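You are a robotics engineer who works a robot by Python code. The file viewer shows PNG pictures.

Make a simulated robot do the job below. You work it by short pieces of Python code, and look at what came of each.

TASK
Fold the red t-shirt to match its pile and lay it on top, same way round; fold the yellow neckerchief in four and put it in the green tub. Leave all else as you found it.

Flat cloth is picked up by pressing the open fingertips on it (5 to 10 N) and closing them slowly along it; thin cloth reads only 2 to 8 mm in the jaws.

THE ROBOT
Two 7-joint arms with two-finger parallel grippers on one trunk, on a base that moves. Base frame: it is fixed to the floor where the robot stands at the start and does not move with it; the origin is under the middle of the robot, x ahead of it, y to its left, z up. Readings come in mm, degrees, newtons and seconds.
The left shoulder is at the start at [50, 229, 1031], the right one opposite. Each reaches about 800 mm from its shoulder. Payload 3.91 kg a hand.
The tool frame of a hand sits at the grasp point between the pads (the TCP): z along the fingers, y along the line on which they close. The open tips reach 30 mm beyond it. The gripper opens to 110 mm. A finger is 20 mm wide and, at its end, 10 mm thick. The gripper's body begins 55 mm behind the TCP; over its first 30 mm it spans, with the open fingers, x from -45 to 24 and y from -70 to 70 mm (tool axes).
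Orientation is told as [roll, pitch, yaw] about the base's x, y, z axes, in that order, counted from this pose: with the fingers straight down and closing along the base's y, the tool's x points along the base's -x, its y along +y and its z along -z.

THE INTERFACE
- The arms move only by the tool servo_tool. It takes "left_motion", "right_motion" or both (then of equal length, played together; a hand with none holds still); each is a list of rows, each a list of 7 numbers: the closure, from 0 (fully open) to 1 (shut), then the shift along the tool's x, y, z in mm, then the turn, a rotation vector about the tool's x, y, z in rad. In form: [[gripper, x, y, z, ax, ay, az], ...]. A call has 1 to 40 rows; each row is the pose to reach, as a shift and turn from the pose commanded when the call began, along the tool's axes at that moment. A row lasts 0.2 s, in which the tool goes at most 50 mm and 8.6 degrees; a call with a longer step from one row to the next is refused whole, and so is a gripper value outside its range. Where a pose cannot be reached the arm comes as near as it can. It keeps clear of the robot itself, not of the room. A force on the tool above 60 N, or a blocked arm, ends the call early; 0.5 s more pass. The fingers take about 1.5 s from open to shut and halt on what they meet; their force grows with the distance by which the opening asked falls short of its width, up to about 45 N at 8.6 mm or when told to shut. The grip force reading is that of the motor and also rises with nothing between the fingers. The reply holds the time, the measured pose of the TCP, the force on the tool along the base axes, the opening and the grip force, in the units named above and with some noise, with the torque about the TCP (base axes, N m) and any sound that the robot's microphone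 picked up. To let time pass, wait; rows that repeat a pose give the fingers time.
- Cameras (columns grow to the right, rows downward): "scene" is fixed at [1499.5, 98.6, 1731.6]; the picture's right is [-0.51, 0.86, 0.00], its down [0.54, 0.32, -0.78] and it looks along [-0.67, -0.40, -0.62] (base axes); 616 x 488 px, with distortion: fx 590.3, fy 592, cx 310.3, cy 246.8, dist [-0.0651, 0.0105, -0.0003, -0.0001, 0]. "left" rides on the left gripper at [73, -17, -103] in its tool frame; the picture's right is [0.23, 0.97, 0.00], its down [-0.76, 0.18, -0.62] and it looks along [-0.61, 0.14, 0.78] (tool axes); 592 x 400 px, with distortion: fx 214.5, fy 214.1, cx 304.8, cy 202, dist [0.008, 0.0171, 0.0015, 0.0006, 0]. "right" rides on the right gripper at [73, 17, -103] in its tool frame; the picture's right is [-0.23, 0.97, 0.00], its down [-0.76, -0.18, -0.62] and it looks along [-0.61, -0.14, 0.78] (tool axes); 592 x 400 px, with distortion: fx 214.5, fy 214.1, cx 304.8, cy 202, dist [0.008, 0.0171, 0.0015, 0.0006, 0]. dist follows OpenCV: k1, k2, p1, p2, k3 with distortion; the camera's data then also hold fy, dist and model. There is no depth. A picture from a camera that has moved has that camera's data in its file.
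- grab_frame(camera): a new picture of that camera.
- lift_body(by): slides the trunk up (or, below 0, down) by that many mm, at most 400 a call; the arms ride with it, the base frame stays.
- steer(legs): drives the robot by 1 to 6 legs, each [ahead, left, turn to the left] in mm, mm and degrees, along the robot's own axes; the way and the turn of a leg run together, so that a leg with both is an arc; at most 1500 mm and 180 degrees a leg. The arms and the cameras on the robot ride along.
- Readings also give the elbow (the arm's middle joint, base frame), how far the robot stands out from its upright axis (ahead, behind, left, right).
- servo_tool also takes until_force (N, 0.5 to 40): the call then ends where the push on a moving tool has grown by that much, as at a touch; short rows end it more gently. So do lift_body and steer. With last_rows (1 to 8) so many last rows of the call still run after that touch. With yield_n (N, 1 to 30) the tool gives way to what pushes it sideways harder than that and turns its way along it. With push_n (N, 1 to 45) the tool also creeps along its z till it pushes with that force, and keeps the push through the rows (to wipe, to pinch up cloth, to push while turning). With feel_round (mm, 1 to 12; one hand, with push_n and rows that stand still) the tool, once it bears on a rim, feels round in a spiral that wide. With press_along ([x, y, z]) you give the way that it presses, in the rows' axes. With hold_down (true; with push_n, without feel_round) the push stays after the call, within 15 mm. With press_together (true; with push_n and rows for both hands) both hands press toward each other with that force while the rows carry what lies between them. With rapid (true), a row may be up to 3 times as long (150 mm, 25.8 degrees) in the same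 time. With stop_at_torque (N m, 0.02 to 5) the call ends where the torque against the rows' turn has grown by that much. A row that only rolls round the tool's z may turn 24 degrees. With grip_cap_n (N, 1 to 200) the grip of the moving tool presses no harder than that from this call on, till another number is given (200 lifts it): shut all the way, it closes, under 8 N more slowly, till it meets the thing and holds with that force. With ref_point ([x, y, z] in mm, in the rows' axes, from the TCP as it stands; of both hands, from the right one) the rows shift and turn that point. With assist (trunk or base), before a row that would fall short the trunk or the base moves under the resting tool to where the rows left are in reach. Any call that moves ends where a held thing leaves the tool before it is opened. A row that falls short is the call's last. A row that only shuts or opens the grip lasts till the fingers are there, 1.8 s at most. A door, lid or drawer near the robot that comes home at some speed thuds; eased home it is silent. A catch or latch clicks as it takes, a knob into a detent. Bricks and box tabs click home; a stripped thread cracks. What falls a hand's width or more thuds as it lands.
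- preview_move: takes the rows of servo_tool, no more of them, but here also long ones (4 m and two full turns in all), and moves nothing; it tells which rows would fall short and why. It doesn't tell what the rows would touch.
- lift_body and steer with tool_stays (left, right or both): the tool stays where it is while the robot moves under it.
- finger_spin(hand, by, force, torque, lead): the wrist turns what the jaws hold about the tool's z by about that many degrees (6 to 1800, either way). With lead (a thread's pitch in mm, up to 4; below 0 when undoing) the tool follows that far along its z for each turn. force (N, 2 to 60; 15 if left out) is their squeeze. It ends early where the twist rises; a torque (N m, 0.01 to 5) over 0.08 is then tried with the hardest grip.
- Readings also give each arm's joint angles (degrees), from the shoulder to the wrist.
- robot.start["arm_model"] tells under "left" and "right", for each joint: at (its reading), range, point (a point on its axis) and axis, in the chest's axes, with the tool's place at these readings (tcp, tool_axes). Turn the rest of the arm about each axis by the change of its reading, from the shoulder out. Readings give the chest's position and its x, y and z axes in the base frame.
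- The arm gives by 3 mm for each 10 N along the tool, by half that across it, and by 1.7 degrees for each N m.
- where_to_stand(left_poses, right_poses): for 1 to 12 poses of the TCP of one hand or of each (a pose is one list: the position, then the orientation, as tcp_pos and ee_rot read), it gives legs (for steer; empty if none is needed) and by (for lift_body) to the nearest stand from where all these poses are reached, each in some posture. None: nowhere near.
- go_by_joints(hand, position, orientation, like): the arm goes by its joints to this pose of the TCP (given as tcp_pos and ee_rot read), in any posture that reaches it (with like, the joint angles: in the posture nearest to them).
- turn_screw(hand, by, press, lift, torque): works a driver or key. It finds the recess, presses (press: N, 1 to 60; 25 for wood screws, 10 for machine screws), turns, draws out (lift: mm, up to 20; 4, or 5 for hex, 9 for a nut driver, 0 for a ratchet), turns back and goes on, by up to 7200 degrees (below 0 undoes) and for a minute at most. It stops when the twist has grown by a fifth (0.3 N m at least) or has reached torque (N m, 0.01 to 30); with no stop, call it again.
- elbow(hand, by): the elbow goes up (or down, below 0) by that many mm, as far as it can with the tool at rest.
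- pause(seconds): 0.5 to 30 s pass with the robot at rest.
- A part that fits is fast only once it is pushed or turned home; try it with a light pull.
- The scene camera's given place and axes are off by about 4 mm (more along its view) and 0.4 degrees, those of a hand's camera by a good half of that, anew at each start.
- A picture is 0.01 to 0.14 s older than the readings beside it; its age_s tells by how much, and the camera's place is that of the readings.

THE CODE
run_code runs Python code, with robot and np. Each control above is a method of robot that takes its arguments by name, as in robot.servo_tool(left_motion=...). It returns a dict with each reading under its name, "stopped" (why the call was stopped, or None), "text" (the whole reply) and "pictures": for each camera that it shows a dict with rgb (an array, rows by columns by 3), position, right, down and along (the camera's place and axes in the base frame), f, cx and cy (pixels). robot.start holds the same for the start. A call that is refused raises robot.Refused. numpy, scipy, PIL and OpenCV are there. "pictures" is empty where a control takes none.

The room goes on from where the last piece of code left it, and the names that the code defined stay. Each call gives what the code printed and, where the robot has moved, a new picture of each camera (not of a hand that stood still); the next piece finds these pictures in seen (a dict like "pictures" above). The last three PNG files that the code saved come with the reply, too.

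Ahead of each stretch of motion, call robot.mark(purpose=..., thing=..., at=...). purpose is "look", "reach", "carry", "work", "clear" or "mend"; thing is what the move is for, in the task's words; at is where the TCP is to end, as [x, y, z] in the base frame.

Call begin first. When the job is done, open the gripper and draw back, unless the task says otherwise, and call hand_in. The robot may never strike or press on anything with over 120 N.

Request:
begin()

```text
The code runs in /workdir/runs/start0.
t: 0.0
left_tcp_pos: [487.8, 25.3, 933.3]
left_ee_rot: [-0.4, 0.1, -0.1]
left_force: [0.0, 0.0, 0.0]
left_torque: [0.0, 0.0, 0.0]
left_grip_width: 110.0
left_gripper_force: 0.1
left_joint angles: [99.3, 15.1, -86.3, 80.6, 98.2, -97.2, 66.2]
left_elbow: [350.0, 290.0, 1081.2]
right_tcp_pos: [408.2, -342.1, 981.9]
right_ee_rot: [0.3, 0.4, 0.0]
right_force: [0.0, 0.0, 0.0]
right_torque: [0.0, 0.0, 0.0]
right_grip_width: 110.0
right_gripper_force: 0.0
right_joint angles: [134.4, 65.6, -118.6, 105.1, -69.7, 97.8, -143.6]
right_elbow: [160.1, -503.9, 1124.9]
trunk travel left (down, up): [-251.0, 252.0]
robot x, y, heading: [3.3, -0.7, -0.0]
stands out: [530.0, 300.0, 350.0, 570.0]
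chest position: [-0.1, 0.0, 1031.2]
chest axes: [[1.0, 0.0, 0.0], [0.0, 1.0, 0.0], [0.0, 0.0, 1.0]]
at 0 s; pictures: scene, right, left
```

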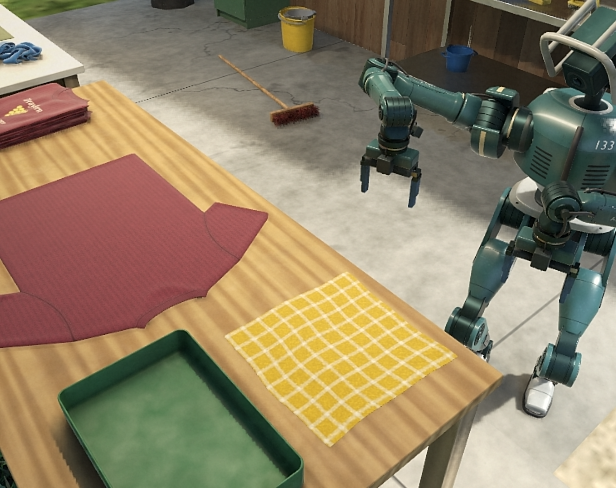

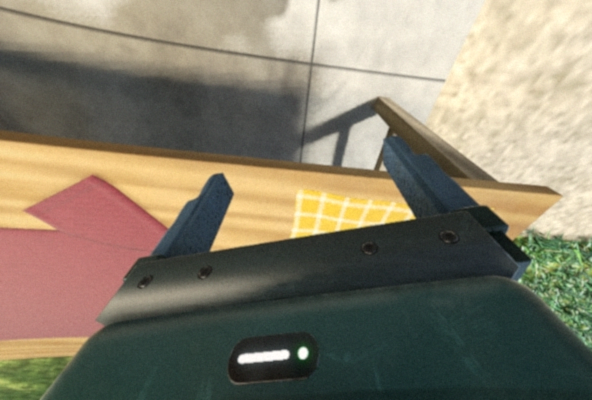

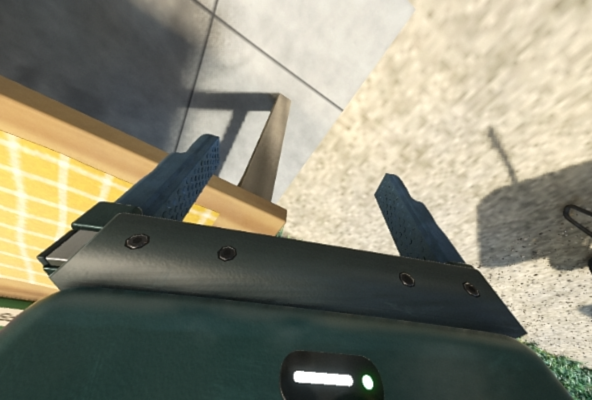

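```python
import numpy as np, cv2
from PIL import Image
S=robot.start
print(S.keys())
for k,p in S['pictures'].items():
    print(k,{a:b for a,b in p.items() if a!='rgb'})
print(S['arm_model'])
im=S['pictures']['scene']['rgb']
Image.fromarray(im).resize((1848,1464),Image.BICUBIC).save('s0.png')
Image.fromarray(im[60:180,0:160]).resize((1280,960),Image.BICUBIC).save('s1.png')
```

```text
dict_keys(['stopped', 'text', 't', 'left_tcp_pos', 'left_ee_rot', 'left_force', 'left_torque', 'left_grip_width', 'left_gripper_force', 'left_joint angles', 'left_elbow', 'right_tcp_pos', 'right_ee_rot', 'right_force', 'right_torque', 'right_grip_width', 'right_gripper_force', 'right_joint angles', 'right_elbow', 'trunk travel left (down, up)', 'robot x, y, heading', 'stands out', 'chest position', 'chest axes', 'pictures', 'arm_model'])
scene {'position': array([1499.5,   98.6, 1731.6]), 'right': array([-0.5135,  0.8581,  0.    ]), 'down': array([ 0.5351,  0.3202, -0.7817]), 'along': array([-0.6708, -0.4014, -0.6236]), 'f': 590.3, 'cx': 310.3, 'cy': 246.8, 'fy': 592.0, 'dist': array([-0.0651,  0.0105, -0.0003, -0.0001,  0.    ]), 'model': 'radial', 'age_s': 0.111}
right {'position': array([ 336.6, -326.1, 1084.8]), 'right': array([0.2254, 0.9743, 0.0036]), 'down': array([ 0.766 , -0.1796,  0.6172]), 'along': array([ 0.6019, -0.1363, -0.7868]), 'f': 214.5, 'cx': 304.8, 'cy': 202.0, 'fy': 214.1, 'dist': array([0.008 , 0.0171, 0.0015, 0.0006, 0.    ]), 'model': 'radial', 'age_s': 0.108}
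left {'position': array([ 414.3,    9.4, 1036.9]), 'right': array([-0.2267,  0.974 , -0.0059]), 'down': array([0.7633, 0.1815, 0.6201]), 'along': array([ 0.6049,  0.1361, -0.7845]), 'f': 214.5, 'cx': 304.8, 'cy': 202.0, 'fy': 214.1, 'dist': array([0.008 , 0.0171, 0.0015, 0.0006, 0.    ]), 'model': 'radial', 'age_s': 0.112}
{'left': {'at': [99.27, 15.1, -86.27, 80.55, 98.17, -97.2, 66.19], 'range': [[-66.0, 170.0], [-23.0, 147.0], [-147.0, 147.0], [2.0, 144.0], [-164.0, 164.0], [-115.0, 115.0], [-172.0, 172.0]], 'point': [[50.0, 164.6, 0.0], [50.0, 229.0, 0.0], [138.6, 253.2, 14.5], [350.3, 290.5, 50.3], [406.6, 211.7, 65.5], [488.0, 26.5, 92.1], [487.9, 26.2, 37.1]], 'axis': [[0.0, -1.0, 0.0], [-0.161, 0.0, 0.9869], [-0.9529, -0.2605, -0.1555], [0.1774, -0.0629, -0.9821], [-0.3991, 0.9076, -0.1302], [-0.9156, -0.402, 0.005], [0.0026, 0.0065, 1.0]], 'slides': [False, False, False, False, False, False, False], 'tcp': [487.6, 25.3, -97.9], 'tool_axes': [[-1.0, 0.0019, 0.0026], [0.0019, 1.0, -0.0065], [-0.0026, -0.0065, -1.0]]}, 'right': {'at': [134.4, 65.56, -118.65, 105.14, -69.7, 97.77, -143.55], 'range': [[-66.0, 170.0], [-23.0, 147.0], [-147.0, 147.0], [2.0, 144.0], [-164.0, 164.0], [-115.0, 115.0], [-172.0, 172.0]], 'point': [[50.0, -164.6, 0.0], [50.0, -229.0, 0.0], [77.5, -313.7, 26.9], [159.8, -504.0, 94.1], [246.8, -463.1, 113.6], [409.5, -343.1, 140.8], [409.1, -342.8, 85.8]], 'axis': [[0.0, -1.0, 0.0], [0.6997, 0.0, -0.7144], [0.2956, -0.9104, 0.2895], [-0.3023, 0.1984, 0.9324], [0.7975, 0.5883, 0.1334], [-0.5945, 0.804, 0.0083], [-0.0065, 0.0055, -1.0]], 'slides': [False, False, False, False, False, False, False], 'tcp': [408.2, -342.1, -49.2], 'tool_axes': [[-1.0, -0.0006, 0.0065], [-0.0006, 1.0, 0.0055], [-0.0065, 0.0055, -1.0]]}}
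at 0 s; pictures: s0.png, s1.png
```

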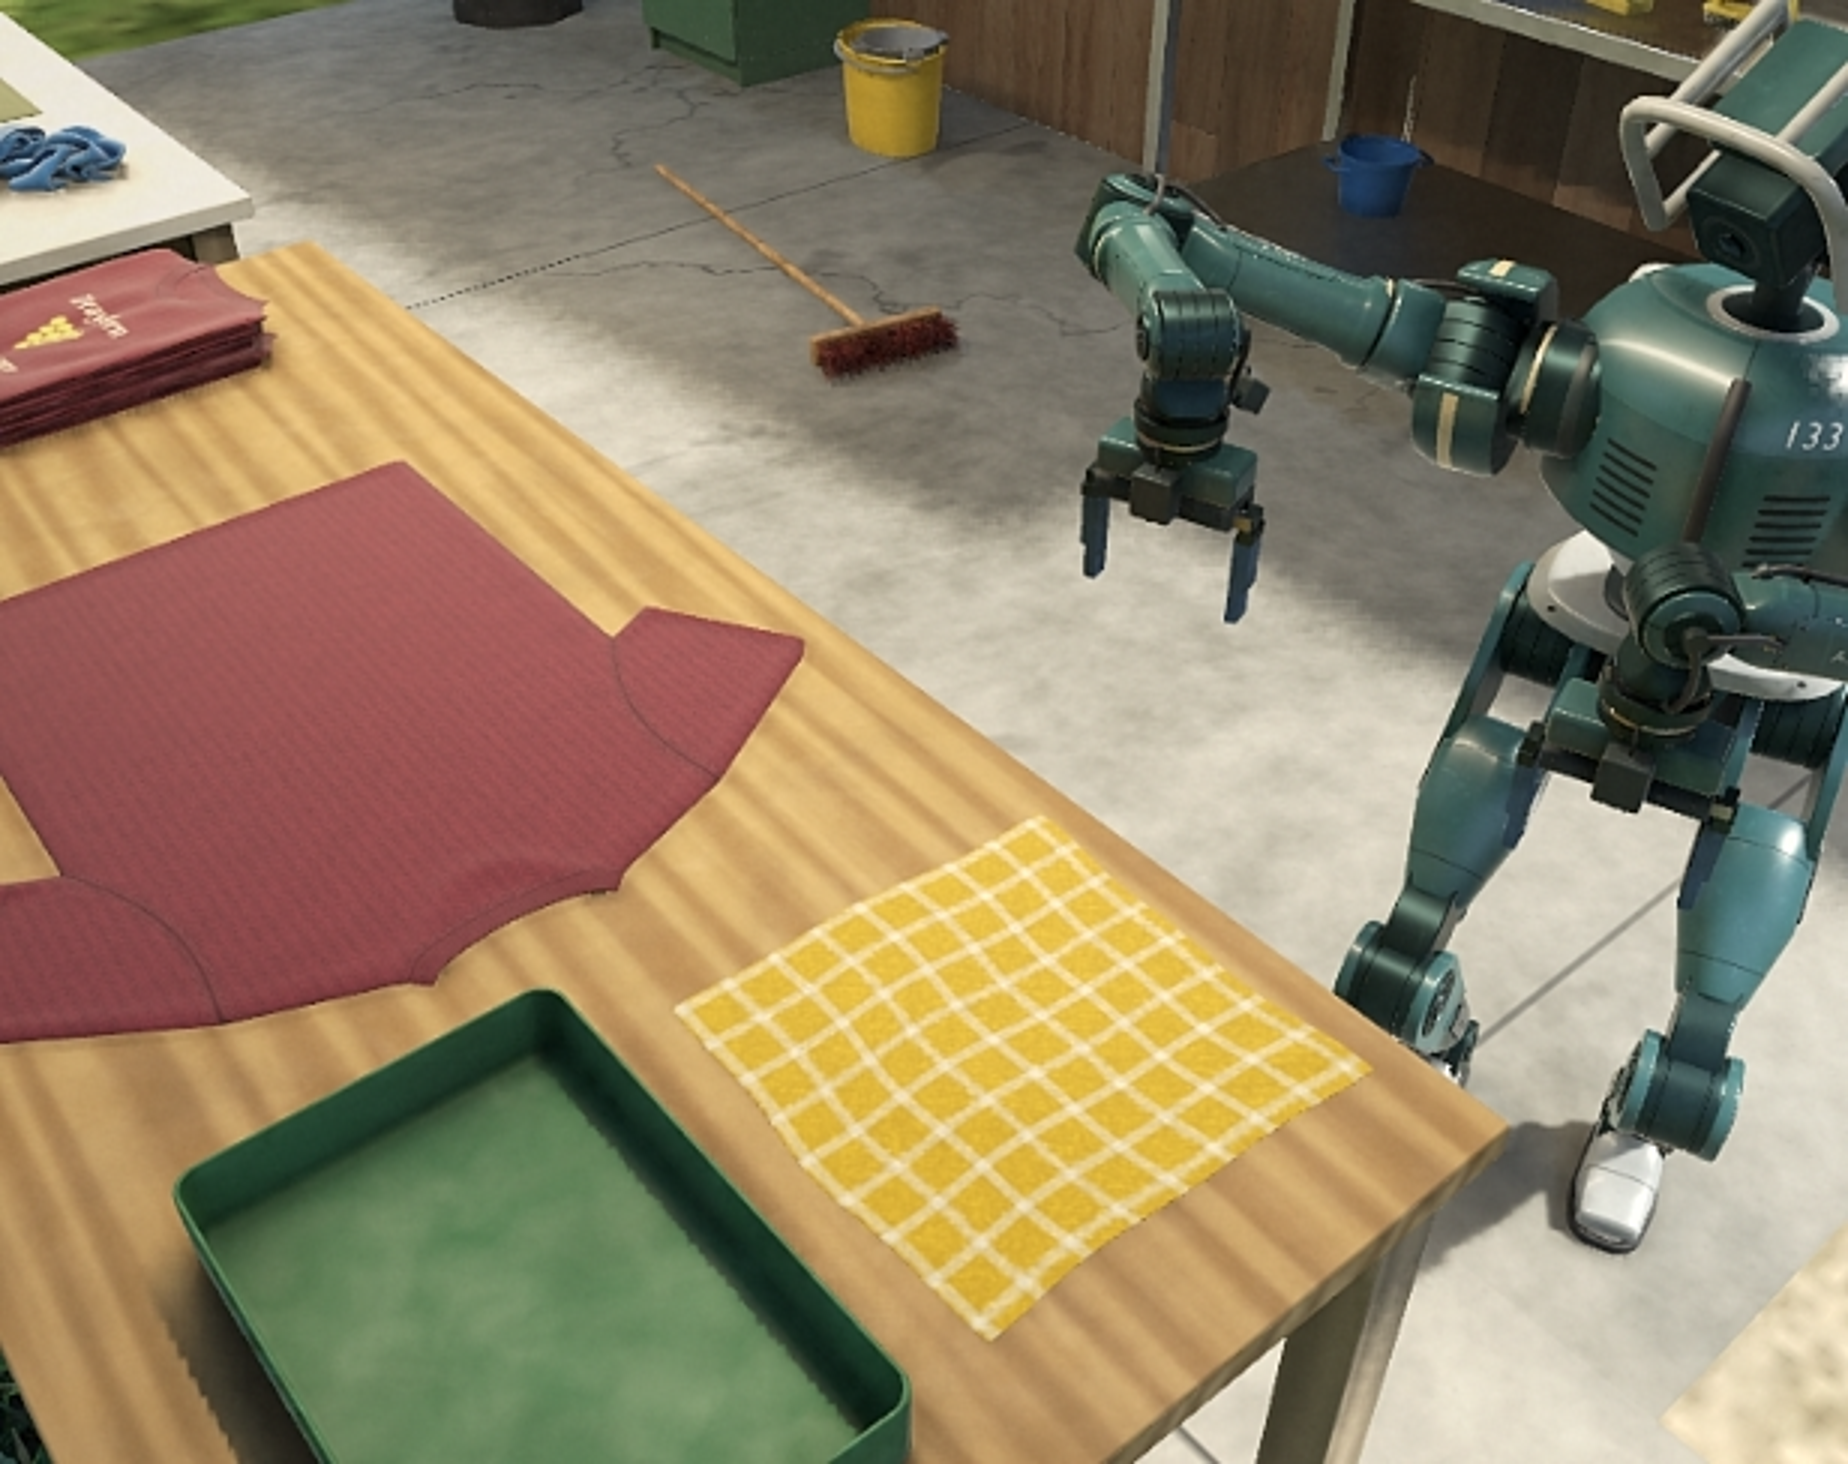

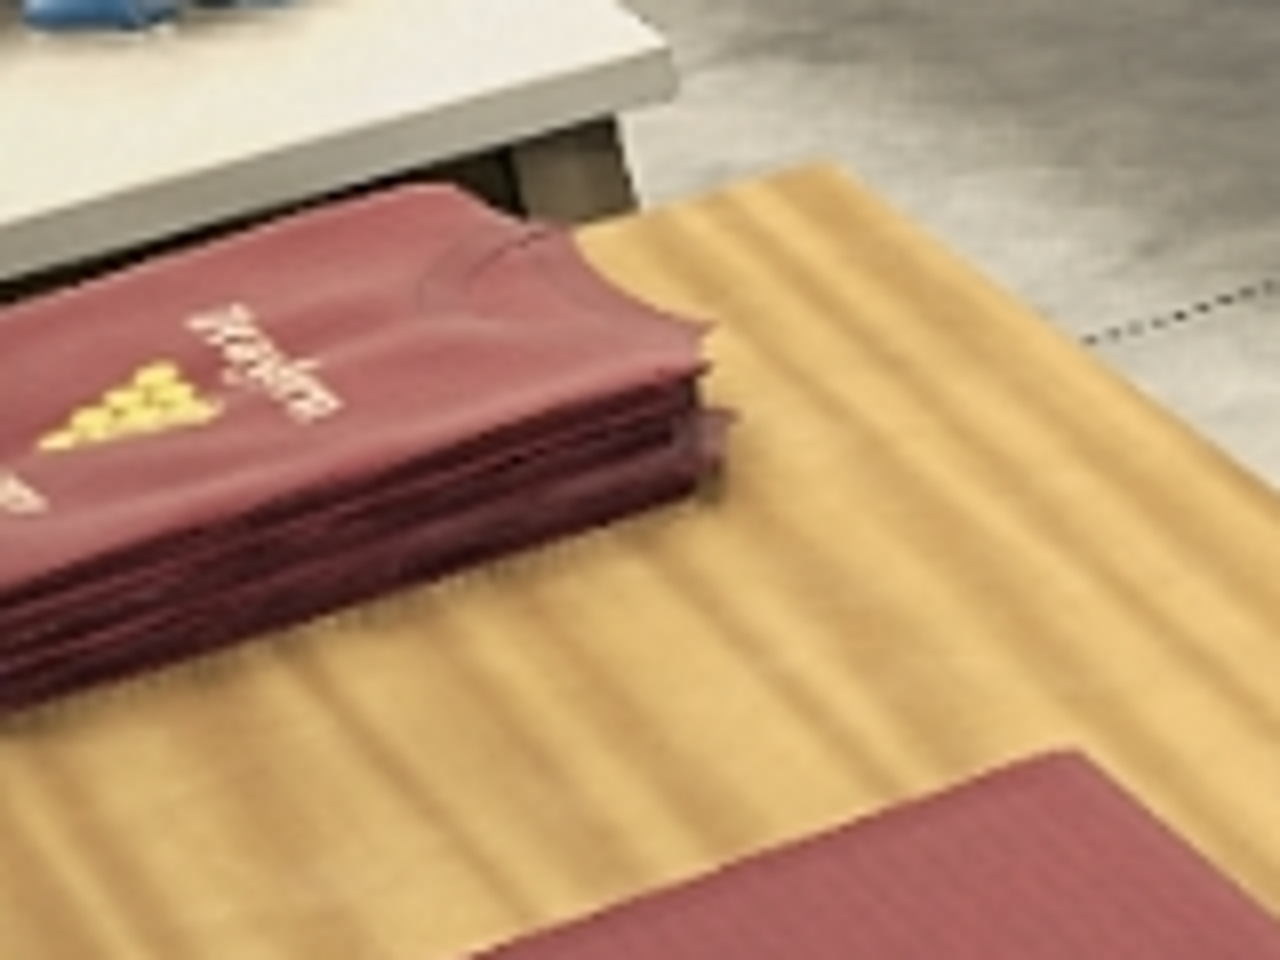

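```python
def Kof(p): return np.array([[p['f'],0,p['cx']],[0,p.get('fy',p['f']),p['cy']],[0,0,1.]])
def Rof(p): return np.stack([p['right'],p['down'],p['along']],1)
def ray(p,u,v):
    x=cv2.undistortPoints(np.array([[[u,v]]],float),Kof(p),np.array(p['dist'],float))[0,0]
    d=Rof(p)@np.array([x[0],x[1],1.]); return np.array(p['position'],float),d/np.linalg.norm(d)
def onz(p,u,v,z):
    o,d=ray(p,u,v); return o+d*(z-o[2])/d[2]
def tri(*obs):
    A=np.zeros((3,3));b=np.zeros(3);L=[]
    for p,u,v in obs:
        o,d=ray(p,u,v);M=np.eye(3)-np.outer(d,d);A+=M;b+=M@o;L.append((o,M))
    X=np.linalg.solve(A,b);return X.round(1),[round(float(np.linalg.norm(M@(X-o))),1) for o,M in L]
def proj(p,P):
    P=np.atleast_2d(np.array(P,float));c=(P-p['position'])@Rof(p)
    z=np.maximum(c[:,2],1e-3);x=c[:,0]/z;y=c[:,1]/z
    k1,k2,p1,p2,k3=p['dist'];r2=x*x+y*y;f=1+k1*r2+k2*r2*r2
    u=(x*f+2*p1*x*y+p2*(r2+2*x*x))*p['f']+p['cx'];v=(y*f+p1*(r2+2*y*y)+2*p2*x*y)*p['fy']+p['cy']
    bad=(c[:,2]<=1)|(r2>4);u[bad]=-1e4;v[bad]=-1e4
    return np.stack([u,v],1)
def top(p,z,xr,yr,s=1.0,grid=100,name=None,marks=()):
    # picture: up = +x, left=+y
    xs=np.arange(xr[1],xr[0],-1/s);ys=np.arange(yr[1],yr[0],-1/s)
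    X,Y=np.meshgrid(xs,ys,indexing='ij')
    uv=proj(p,np.stack([X.ravel(),Y.ravel(),np.full(X.size,z)],1)).astype(np.float32)
    o=cv2.remap(p['rgb'],uv[:,0].reshape(X.shape),uv[:,1].reshape(X.shape),cv2.INTER_CUBIC)
    o=np.ascontiguousarray(o);g=o.copy()
    if grid:
        for x in range(int(np.ceil(xr[0]/grid))*grid,int(xr[1]),grid):
            r=int((xr[1]-x)*s);cv2.line(g,(0,r),(o.shape[1],r),(255,255,255),1)
        for y in range(int(np.ceil(yr[0]/grid))*grid,int(yr[1]),grid):
            c=int((yr[1]-y)*s);cv2.line(g,(c,0),(c,o.shape[0]),(255,255,255),1)
        o=cv2.addWeighted(o,.7,g,.3,0)
        for x in range(int(np.ceil(xr[0]/grid))*grid,int(xr[1]),grid):
            cv2.putText(o,str(x),(2,int((xr[1]-x)*s)-2),0,.45,(0,255,255),1)
        for y in range(int(np.ceil(yr[0]/grid))*grid,int(yr[1]),grid):
            cv2.putText(o,str(y),(int((yr[1]-y)*s)+2,14),0,.45,(0,255,255),1)
    for m in marks:
        cv2.circle(o,(int((yr[1]-m[1])*s),int((xr[1]-m[0])*s)),4,(0,255,0),1)
    if name: Image.fromarray(o).save(name)
    return o
P=S['pictures'];sc,le,ri=P['scene'],P['left'],P['right']
print(tri((sc,502.5,376),(le,287,210),(ri,560,192)))
print(tri((sc,346.5,271.5),(ri,299,190)))
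print(tri((sc,267.7,213),(ri,93,175)))
print(tri((sc,215,202),(ri,24,210)))
print(tri((sc,457,356),(le,220,213)))
```

```text
(array([637.7,  36. , 782.3]), [4.8, 6.8, 4.3])
(array([ 530.6, -379.5,  796.5]), [0.2, 0.2])
(array([ 431.5, -675.2,  799.7]), [1.2, 1.2])
(array([ 464.8, -830.4,  800.2]), [2.0, 2.0])
(array([647.5, -61.4, 797.5]), [5.3, 5.3])
at 0 s; pictures: none, as the robot has not moved
```

```python
top(sc,797,(-100,1500),(-1900,200),0.8,name='t0.png')
Image.fromarray(le['rgb']).resize((1776,1200),Image.BICUBIC).save('l.png')
Image.fromarray(ri['rgb']).resize((1776,1200),Image.BICUBIC).save('r.png')
```

```text
at 0 s; pictures: t0.png, l.png, r.png
```

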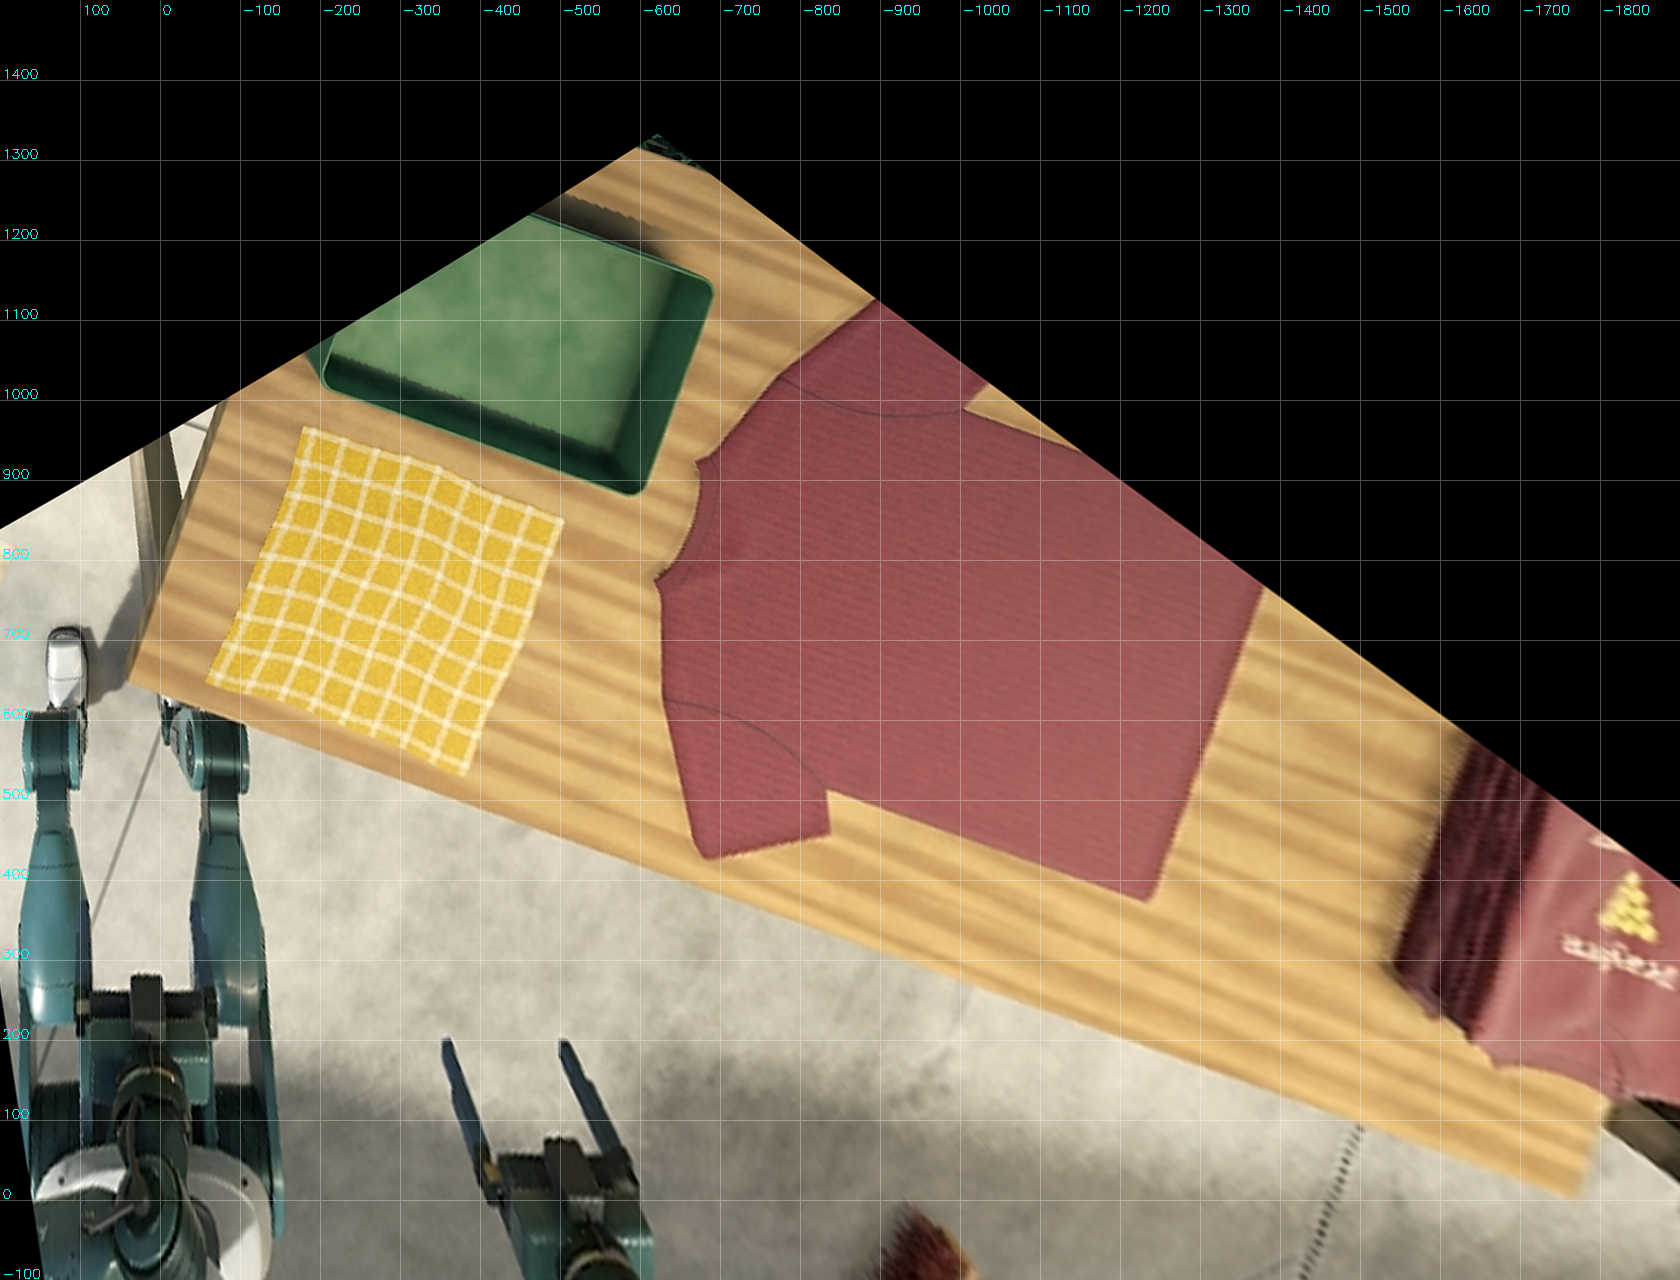

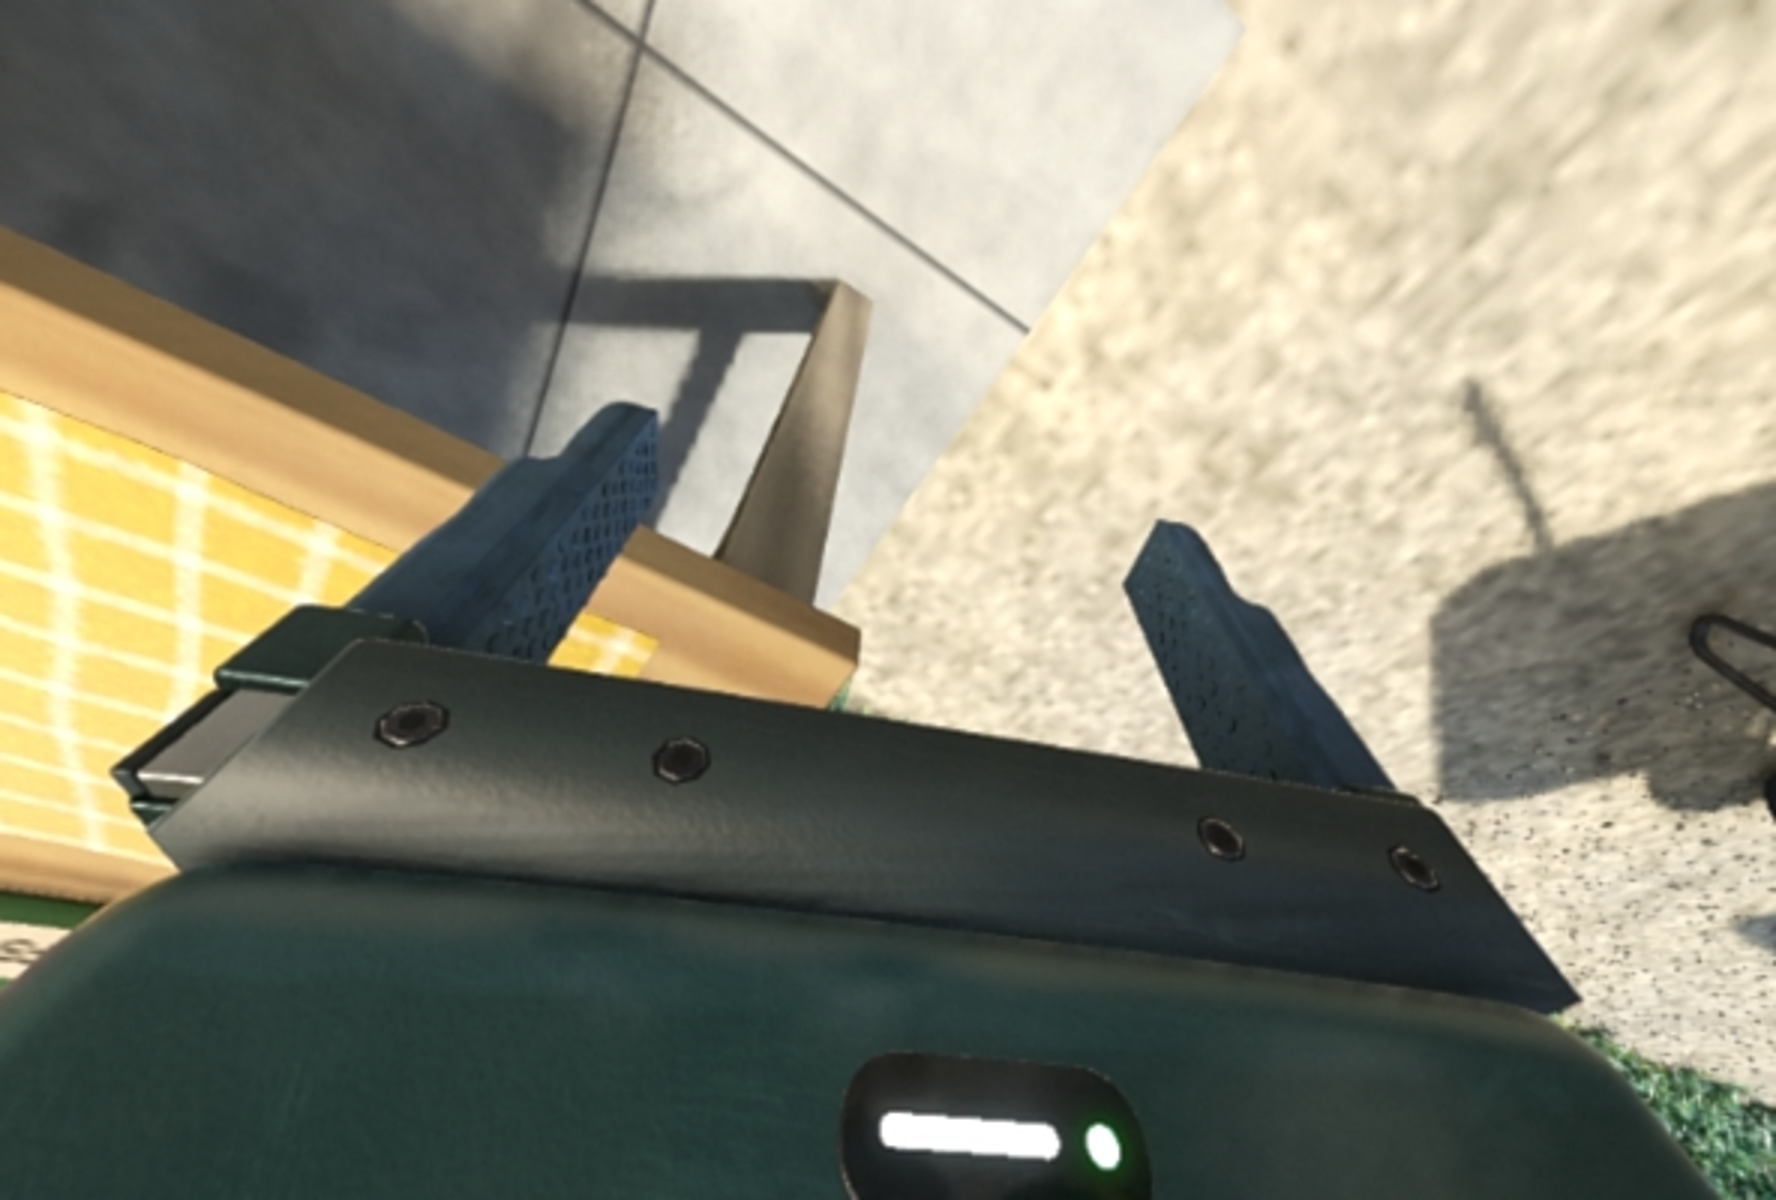

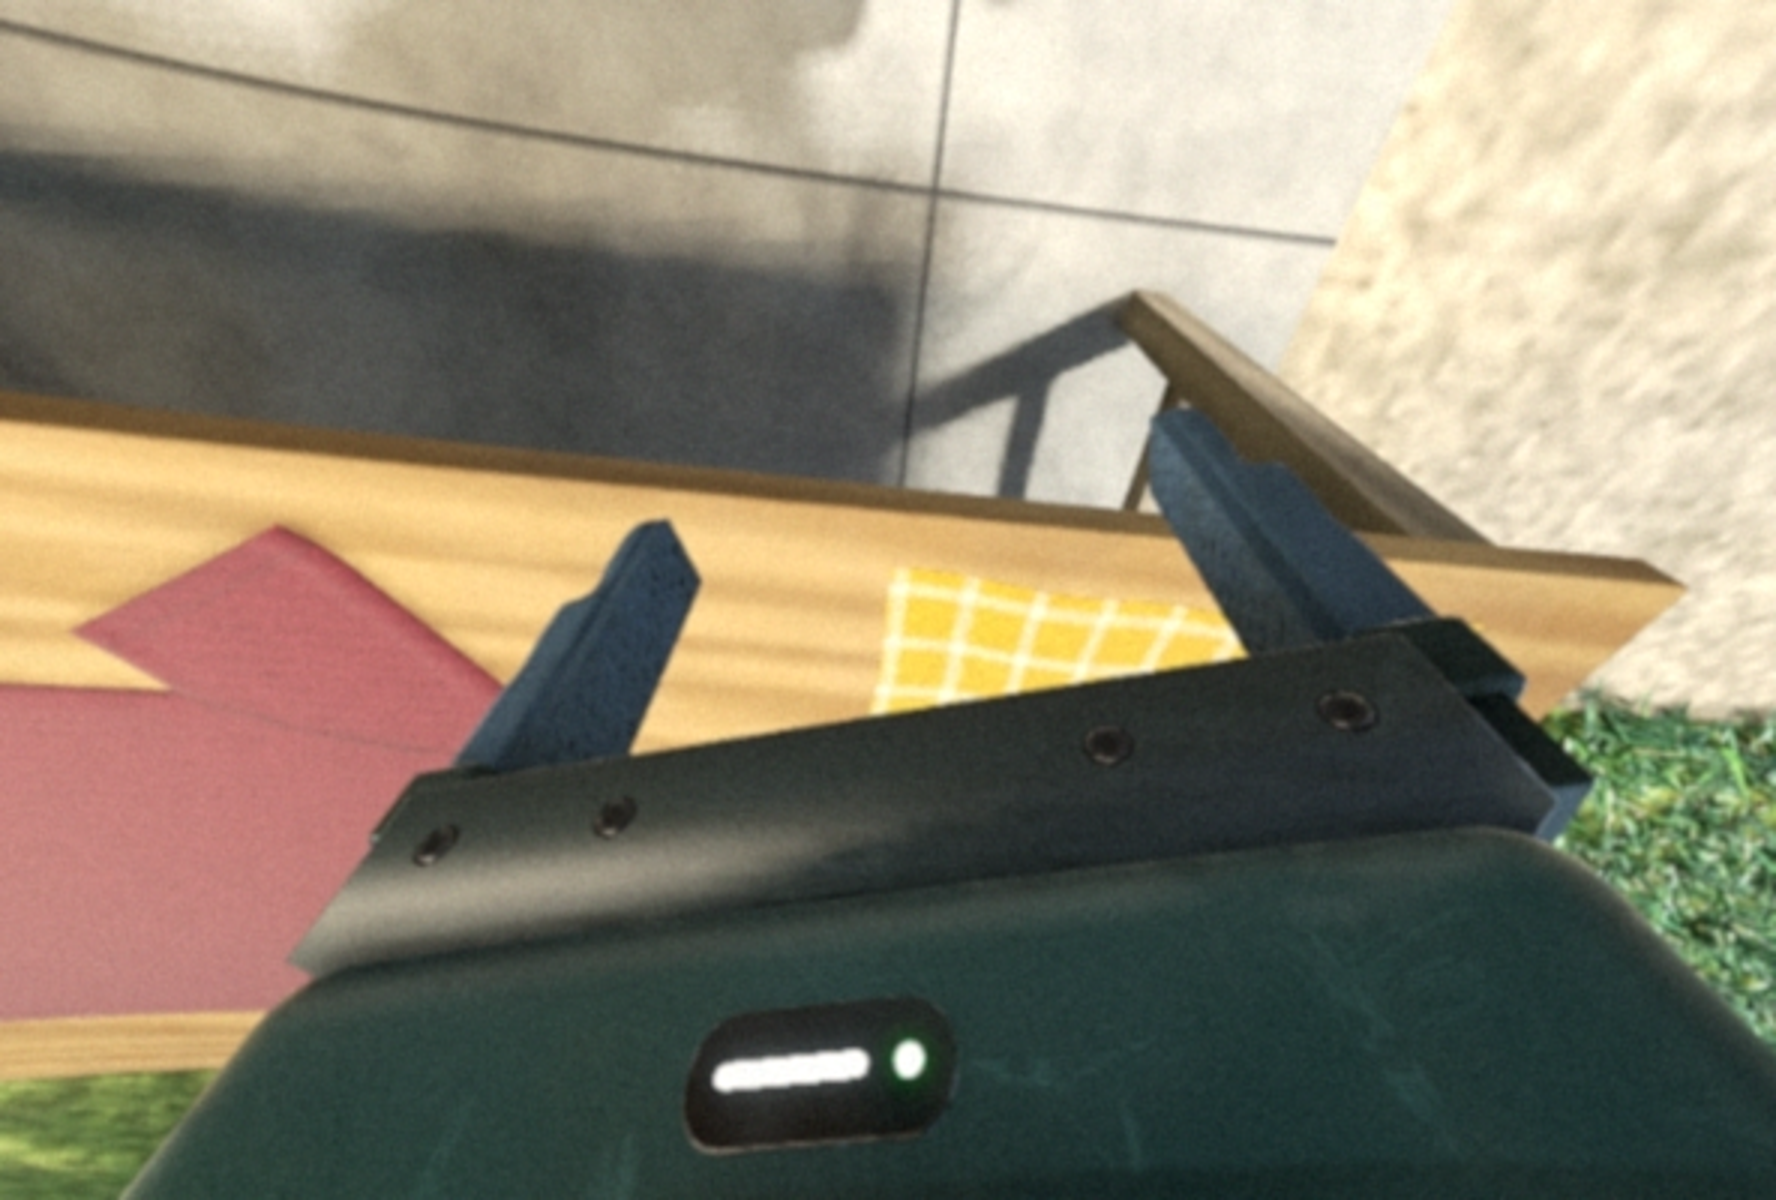

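```python
print(tri((sc,502.5,376),(le,286,220),(ri,562,195.5)))
ZT=797
c1=onz(sc,502.5,376,ZT);c2=onz(sc,103,80,ZT);print(c1,c2)
d=c1-c2;TH=np.arctan2(-d[0],d[1]);print(np.degrees(TH),np.linalg.norm(d))
O=np.array([c1[0],c1[1],0.])
RT=np.array([[np.cos(TH),-np.sin(TH),0],[np.sin(TH),np.cos(TH),0],[0,0,1]])
def W(p): return np.array(p,float)@RT.T+O
def T(p): return (np.array(p,float)-O)@RT
def camT(p):
    q=dict(p);q['position']=T(p['position'])
    for k in('right','down','along'): q[k]=np.array(p[k])@RT
    return q
scT=camT(sc)
top(scT,ZT,(-100,950),(-2100,100),0.9,name='t0.png')
for n,(u,v) in dict(hemN=(134.3,153.3),pitN=(204,212),slvN1=(215,202),slvN2=(268,213),shN=(239.7,259),neckN=(206,296),neckF=(144,328),shF=(73,340.5),pitF=(20,292),k1=(346.5,271.5),k2=(457,356),k3=(330,446),k4=(224.5,336)).items():
    print(n,onz(scT,u,v,ZT+2).round())
print(T([0,0,0]),T(S['left_tcp_pos']),T(S['right_tcp_pos']))
```

```text
(array([645.4,  36.8, 790.1]), [4.4, 5.3, 1.3])
[652.10975653  41.63876078 797.        ] [    4.19799051 -1763.48282917   797.        ]
-19.74457032234619 1917.8773712218892
hemN [  169. -1288.   799.]
pitN [ 166. -867.  799.]
slvN1 [ 116. -889.  799.]
slvN2 [  33. -751.  799.]
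shN [ 202. -637.  799.]
neckN [ 337. -576.  799.]
neckF [ 495. -575.  799.]
shF [ 632. -638.  799.]
pitF [ 671. -865.  799.]
k1 [  30. -435.  799.]
k2 [ 31. -92. 799.]
k3 [ 372. -100.  799.]
k4 [ 372. -445.  799.]
[-599.70422237 -259.4913614     0.        ] [-149.12997979  -70.88653133  933.3       ] [ -99.93230652 -443.57743402  981.9       ]
at 0 s; pictures: t0.png
```

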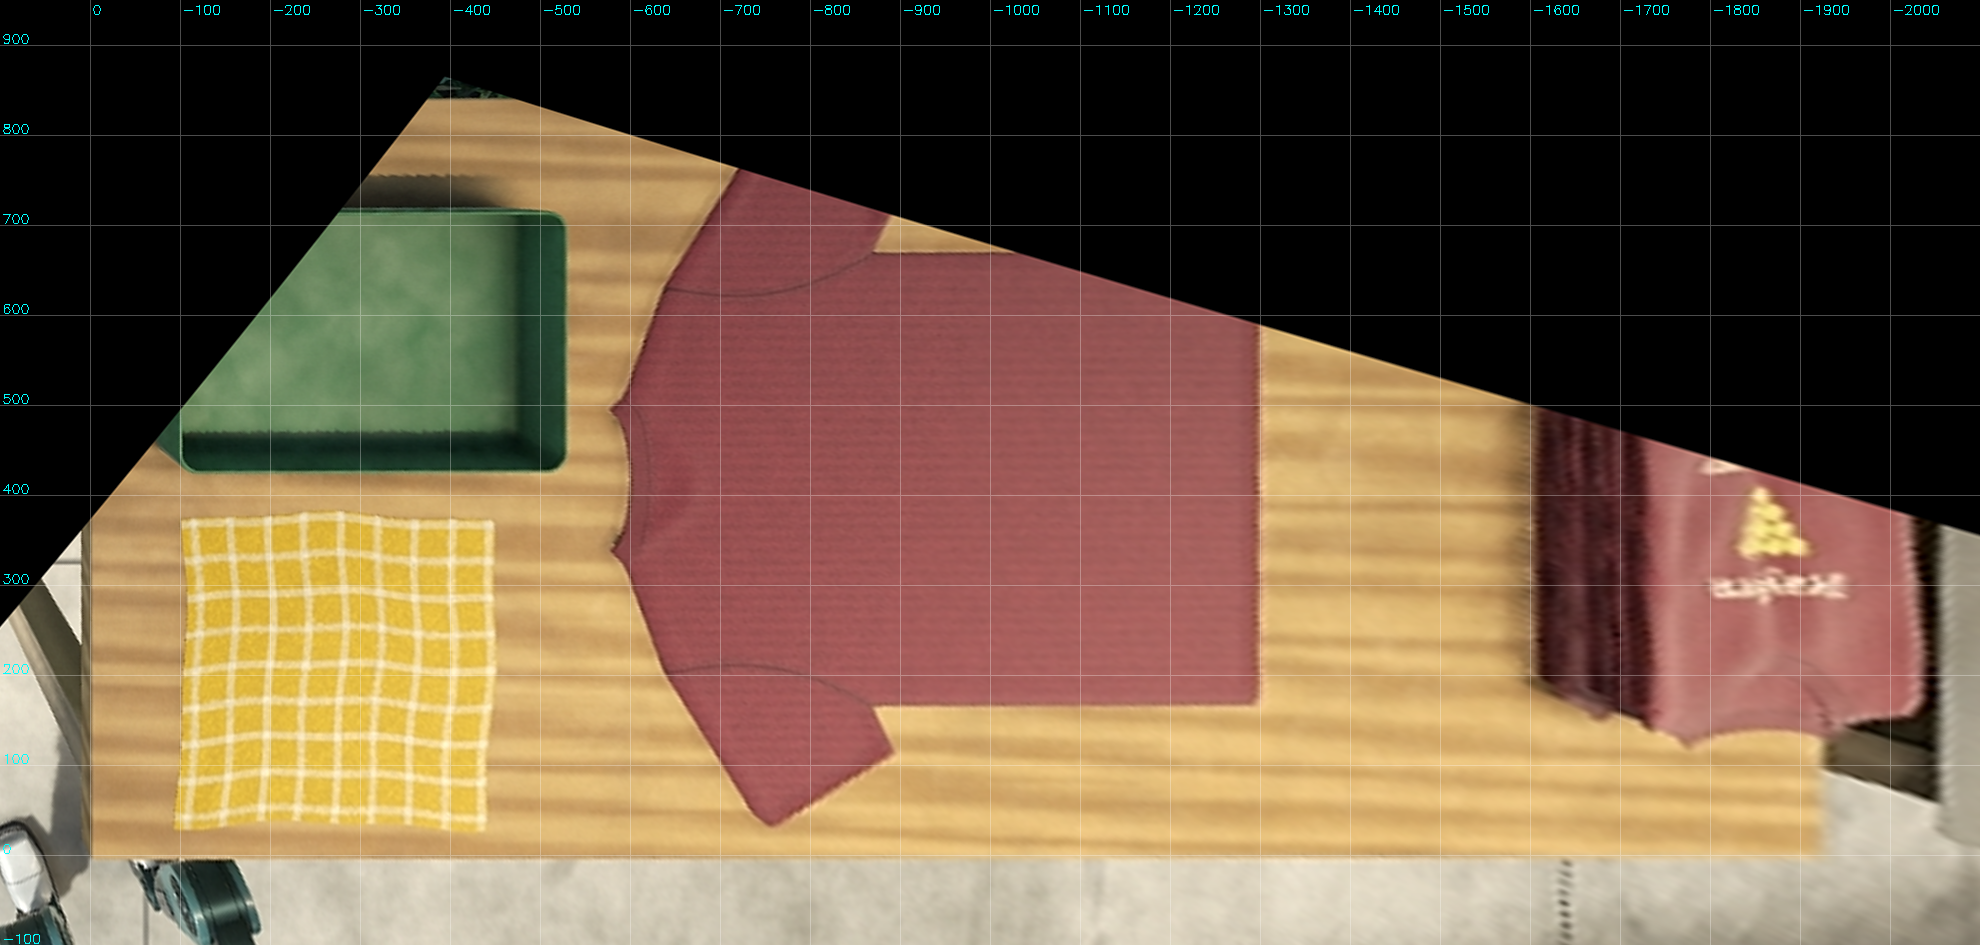

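```python
from scipy.spatial.transform import Rotation as Rot, Slerp
THD=np.degrees(TH)
R0=np.diag([-1.,1,-1])
def R_from_rpy(r): return Rot.from_euler('xyz',r,degrees=True).as_matrix()@R0
def rpy_from_R(R): return Rot.from_matrix(R@R0).as_euler('xyz',degrees=True)
def ori(yaw=0,fwd=0,left=0):
    # table-frame orientation: yaw about vertical, then fingers tilted to point forward(+a)/left(+b)
    return Rot.from_rotvec(np.radians([left,-fwd,0])).as_matrix()@Rot.from_euler('z',yaw,degrees=True).as_matrix()@R0
def poseW(p,R): return [float(x) for x in list(W(p))+list(rpy_from_R(RT@R))]
for a in (300,400,450,500,550,600,650,700,750):
  for f in (0,40):
    r=robot.where_to_stand(left_poses=[poseW([a,-780,827],ori(0,f))],right_poses=[poseW([a-80,-1260,827],ori(0,f))])
    print(a,f,r['text'][:300])
```

```text
300 0 legs: [[225.0, -675.0, 0.0], [0.0, 0.0, -15.0]]
by: 0.0
300 40 legs: [[225.0, -600.0, 0.0]]
by: 0.0
400 0 legs: [[150.0, -825.0, 0.0], [0.0, 0.0, -30.0]]
by: 0.0
400 40 legs: [[225.0, -675.0, 0.0], [0.0, 0.0, -15.0]]
by: 0.0
450 0 legs: [[150.0, -900.0, 0.0], [0.0, 0.0, -30.0]]
by: 0.0
450 40 legs: [[225.0, -675.0, 0.0], [0.0, 0.0, -15.0]]
by: 0.0
500 0 legs: [[150.0, -900.0, 0.0], [0.0, 0.0, -30.0]]
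by: 0.0
500 40 legs: [[225.0, -675.0, 0.0], [0.0, 0.0, -30.0]]
by: 0.0
550 0 legs: None
by: None
550 40 legs: [[150.0, -900.0, 0.0], [0.0, 0.0, -30.0]]
by: 0.0
600 0 legs: None
by: None
600 40 legs: [[150.0, -900.0, 0.0], [0.0, 0.0, -30.0]]
by: 0.0
650 0 legs: None
by: None
650 40 legs: None
by: None
700 0 legs: None
by: None
700 40 legs: None
by: None
750 0 legs: None
by: None
750 40 legs: None
by: None
at 0 s; pictures: scene
```

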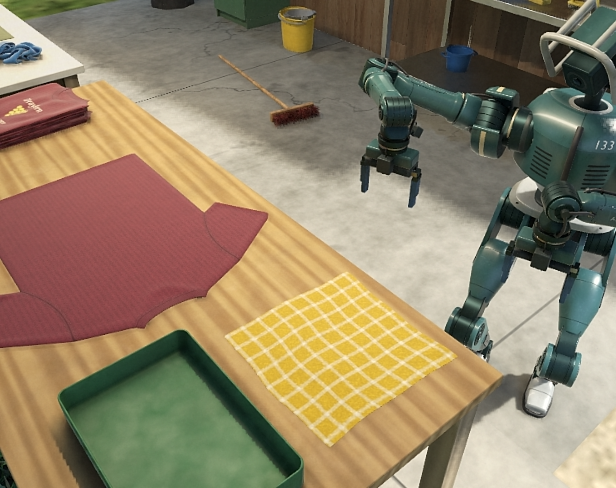

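```python
np.set_printoptions(suppress=True,precision=1,linewidth=150)
last=S
def upd(r,show=True):
    global last
    last={**last,**r}
    if show: st()
    return r
def base():
    x,y,h=last['robot x, y, heading'];p=T([x,y,0]);return np.array([p[0],p[1],h-THD])
def cur(h): return T(last[h+'_tcp_pos']),RT.T@R_from_rpy(last[h+'_ee_rot'])
def st():
    print('t',last['t'],'stopped:',last['stopped'],'base',base(),'chest z',last['chest position'][2])
    for h in('left','right'):
        p,R=cur(h);print(' ',h,'tcp',p,'tip',p+30*R[:,2],'rpy',rpy_from_R(R),'F',np.array(last[h+'_force'])@RT,'w',last[h+'_grip_width'],'gf',last[h+'_gripper_force'],'q',np.round(last[h+'_joint angles']),'elb',T(last[h+'_elbow']).round())
    for l in last['text'].split('\n'):
        if not l.startswith(('left_','right_','t:','trunk tr','robot x','stands','chest')): print('  >',l)
def leg_to(a,b,hd):
    B=base();t=np.radians(B[2]);d=np.array([a-B[0],b-B[1]]);d=np.array([[np.cos(t),np.sin(t)],[-np.sin(t),np.cos(t)]])@d
    w=np.radians(hd-B[2])
    if abs(w)>1e-4:
        V=np.array([[np.sin(w),-(1-np.cos(w))],[1-np.cos(w),np.sin(w)]])/w;d=np.linalg.solve(V,d)
    return [float(d[0]),float(d[1]),float(hd-B[2])]
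def mark(purpose,thing,p): robot.mark(purpose=purpose,thing=thing,at=[float(x) for x in W(p)])
lg=leg_to(-430,-1015,0);print(lg)
mark('reach','red t-shirt',[85,-775,827])
r=upd(robot.steer(legs=[lg]))
```

```text
[34.456499691995305, -777.1333670199277, -19.74457032234619]
t 7.2 stopped: None base [ -435.9 -1020.6     0.2] chest z 1031.3
  left tcp [  56.  -988.7  933. ] tip [  55.9 -989.   903. ] rpy [-0.4  0.2  0.2] F [0.2 0.1 0. ] w 110.0 gf 0.0 q [ 99.  15. -86.  81.  98. -97.  66.] elb [ -83. -724. 1081.]
  right tcp [  -20.7 -1356.6   981.7] tip [  -20.9 -1356.4   951.7] rpy [0.3 0.4 0.3] F [ 0.3  0.1 -0.2] w 110.0 gf 0.1 q [ 134.   66. -119.  105.  -70.   98. -144.] elb [ -269. -1520.  1125.]
at 7 s; pictures: scene, right, left
```

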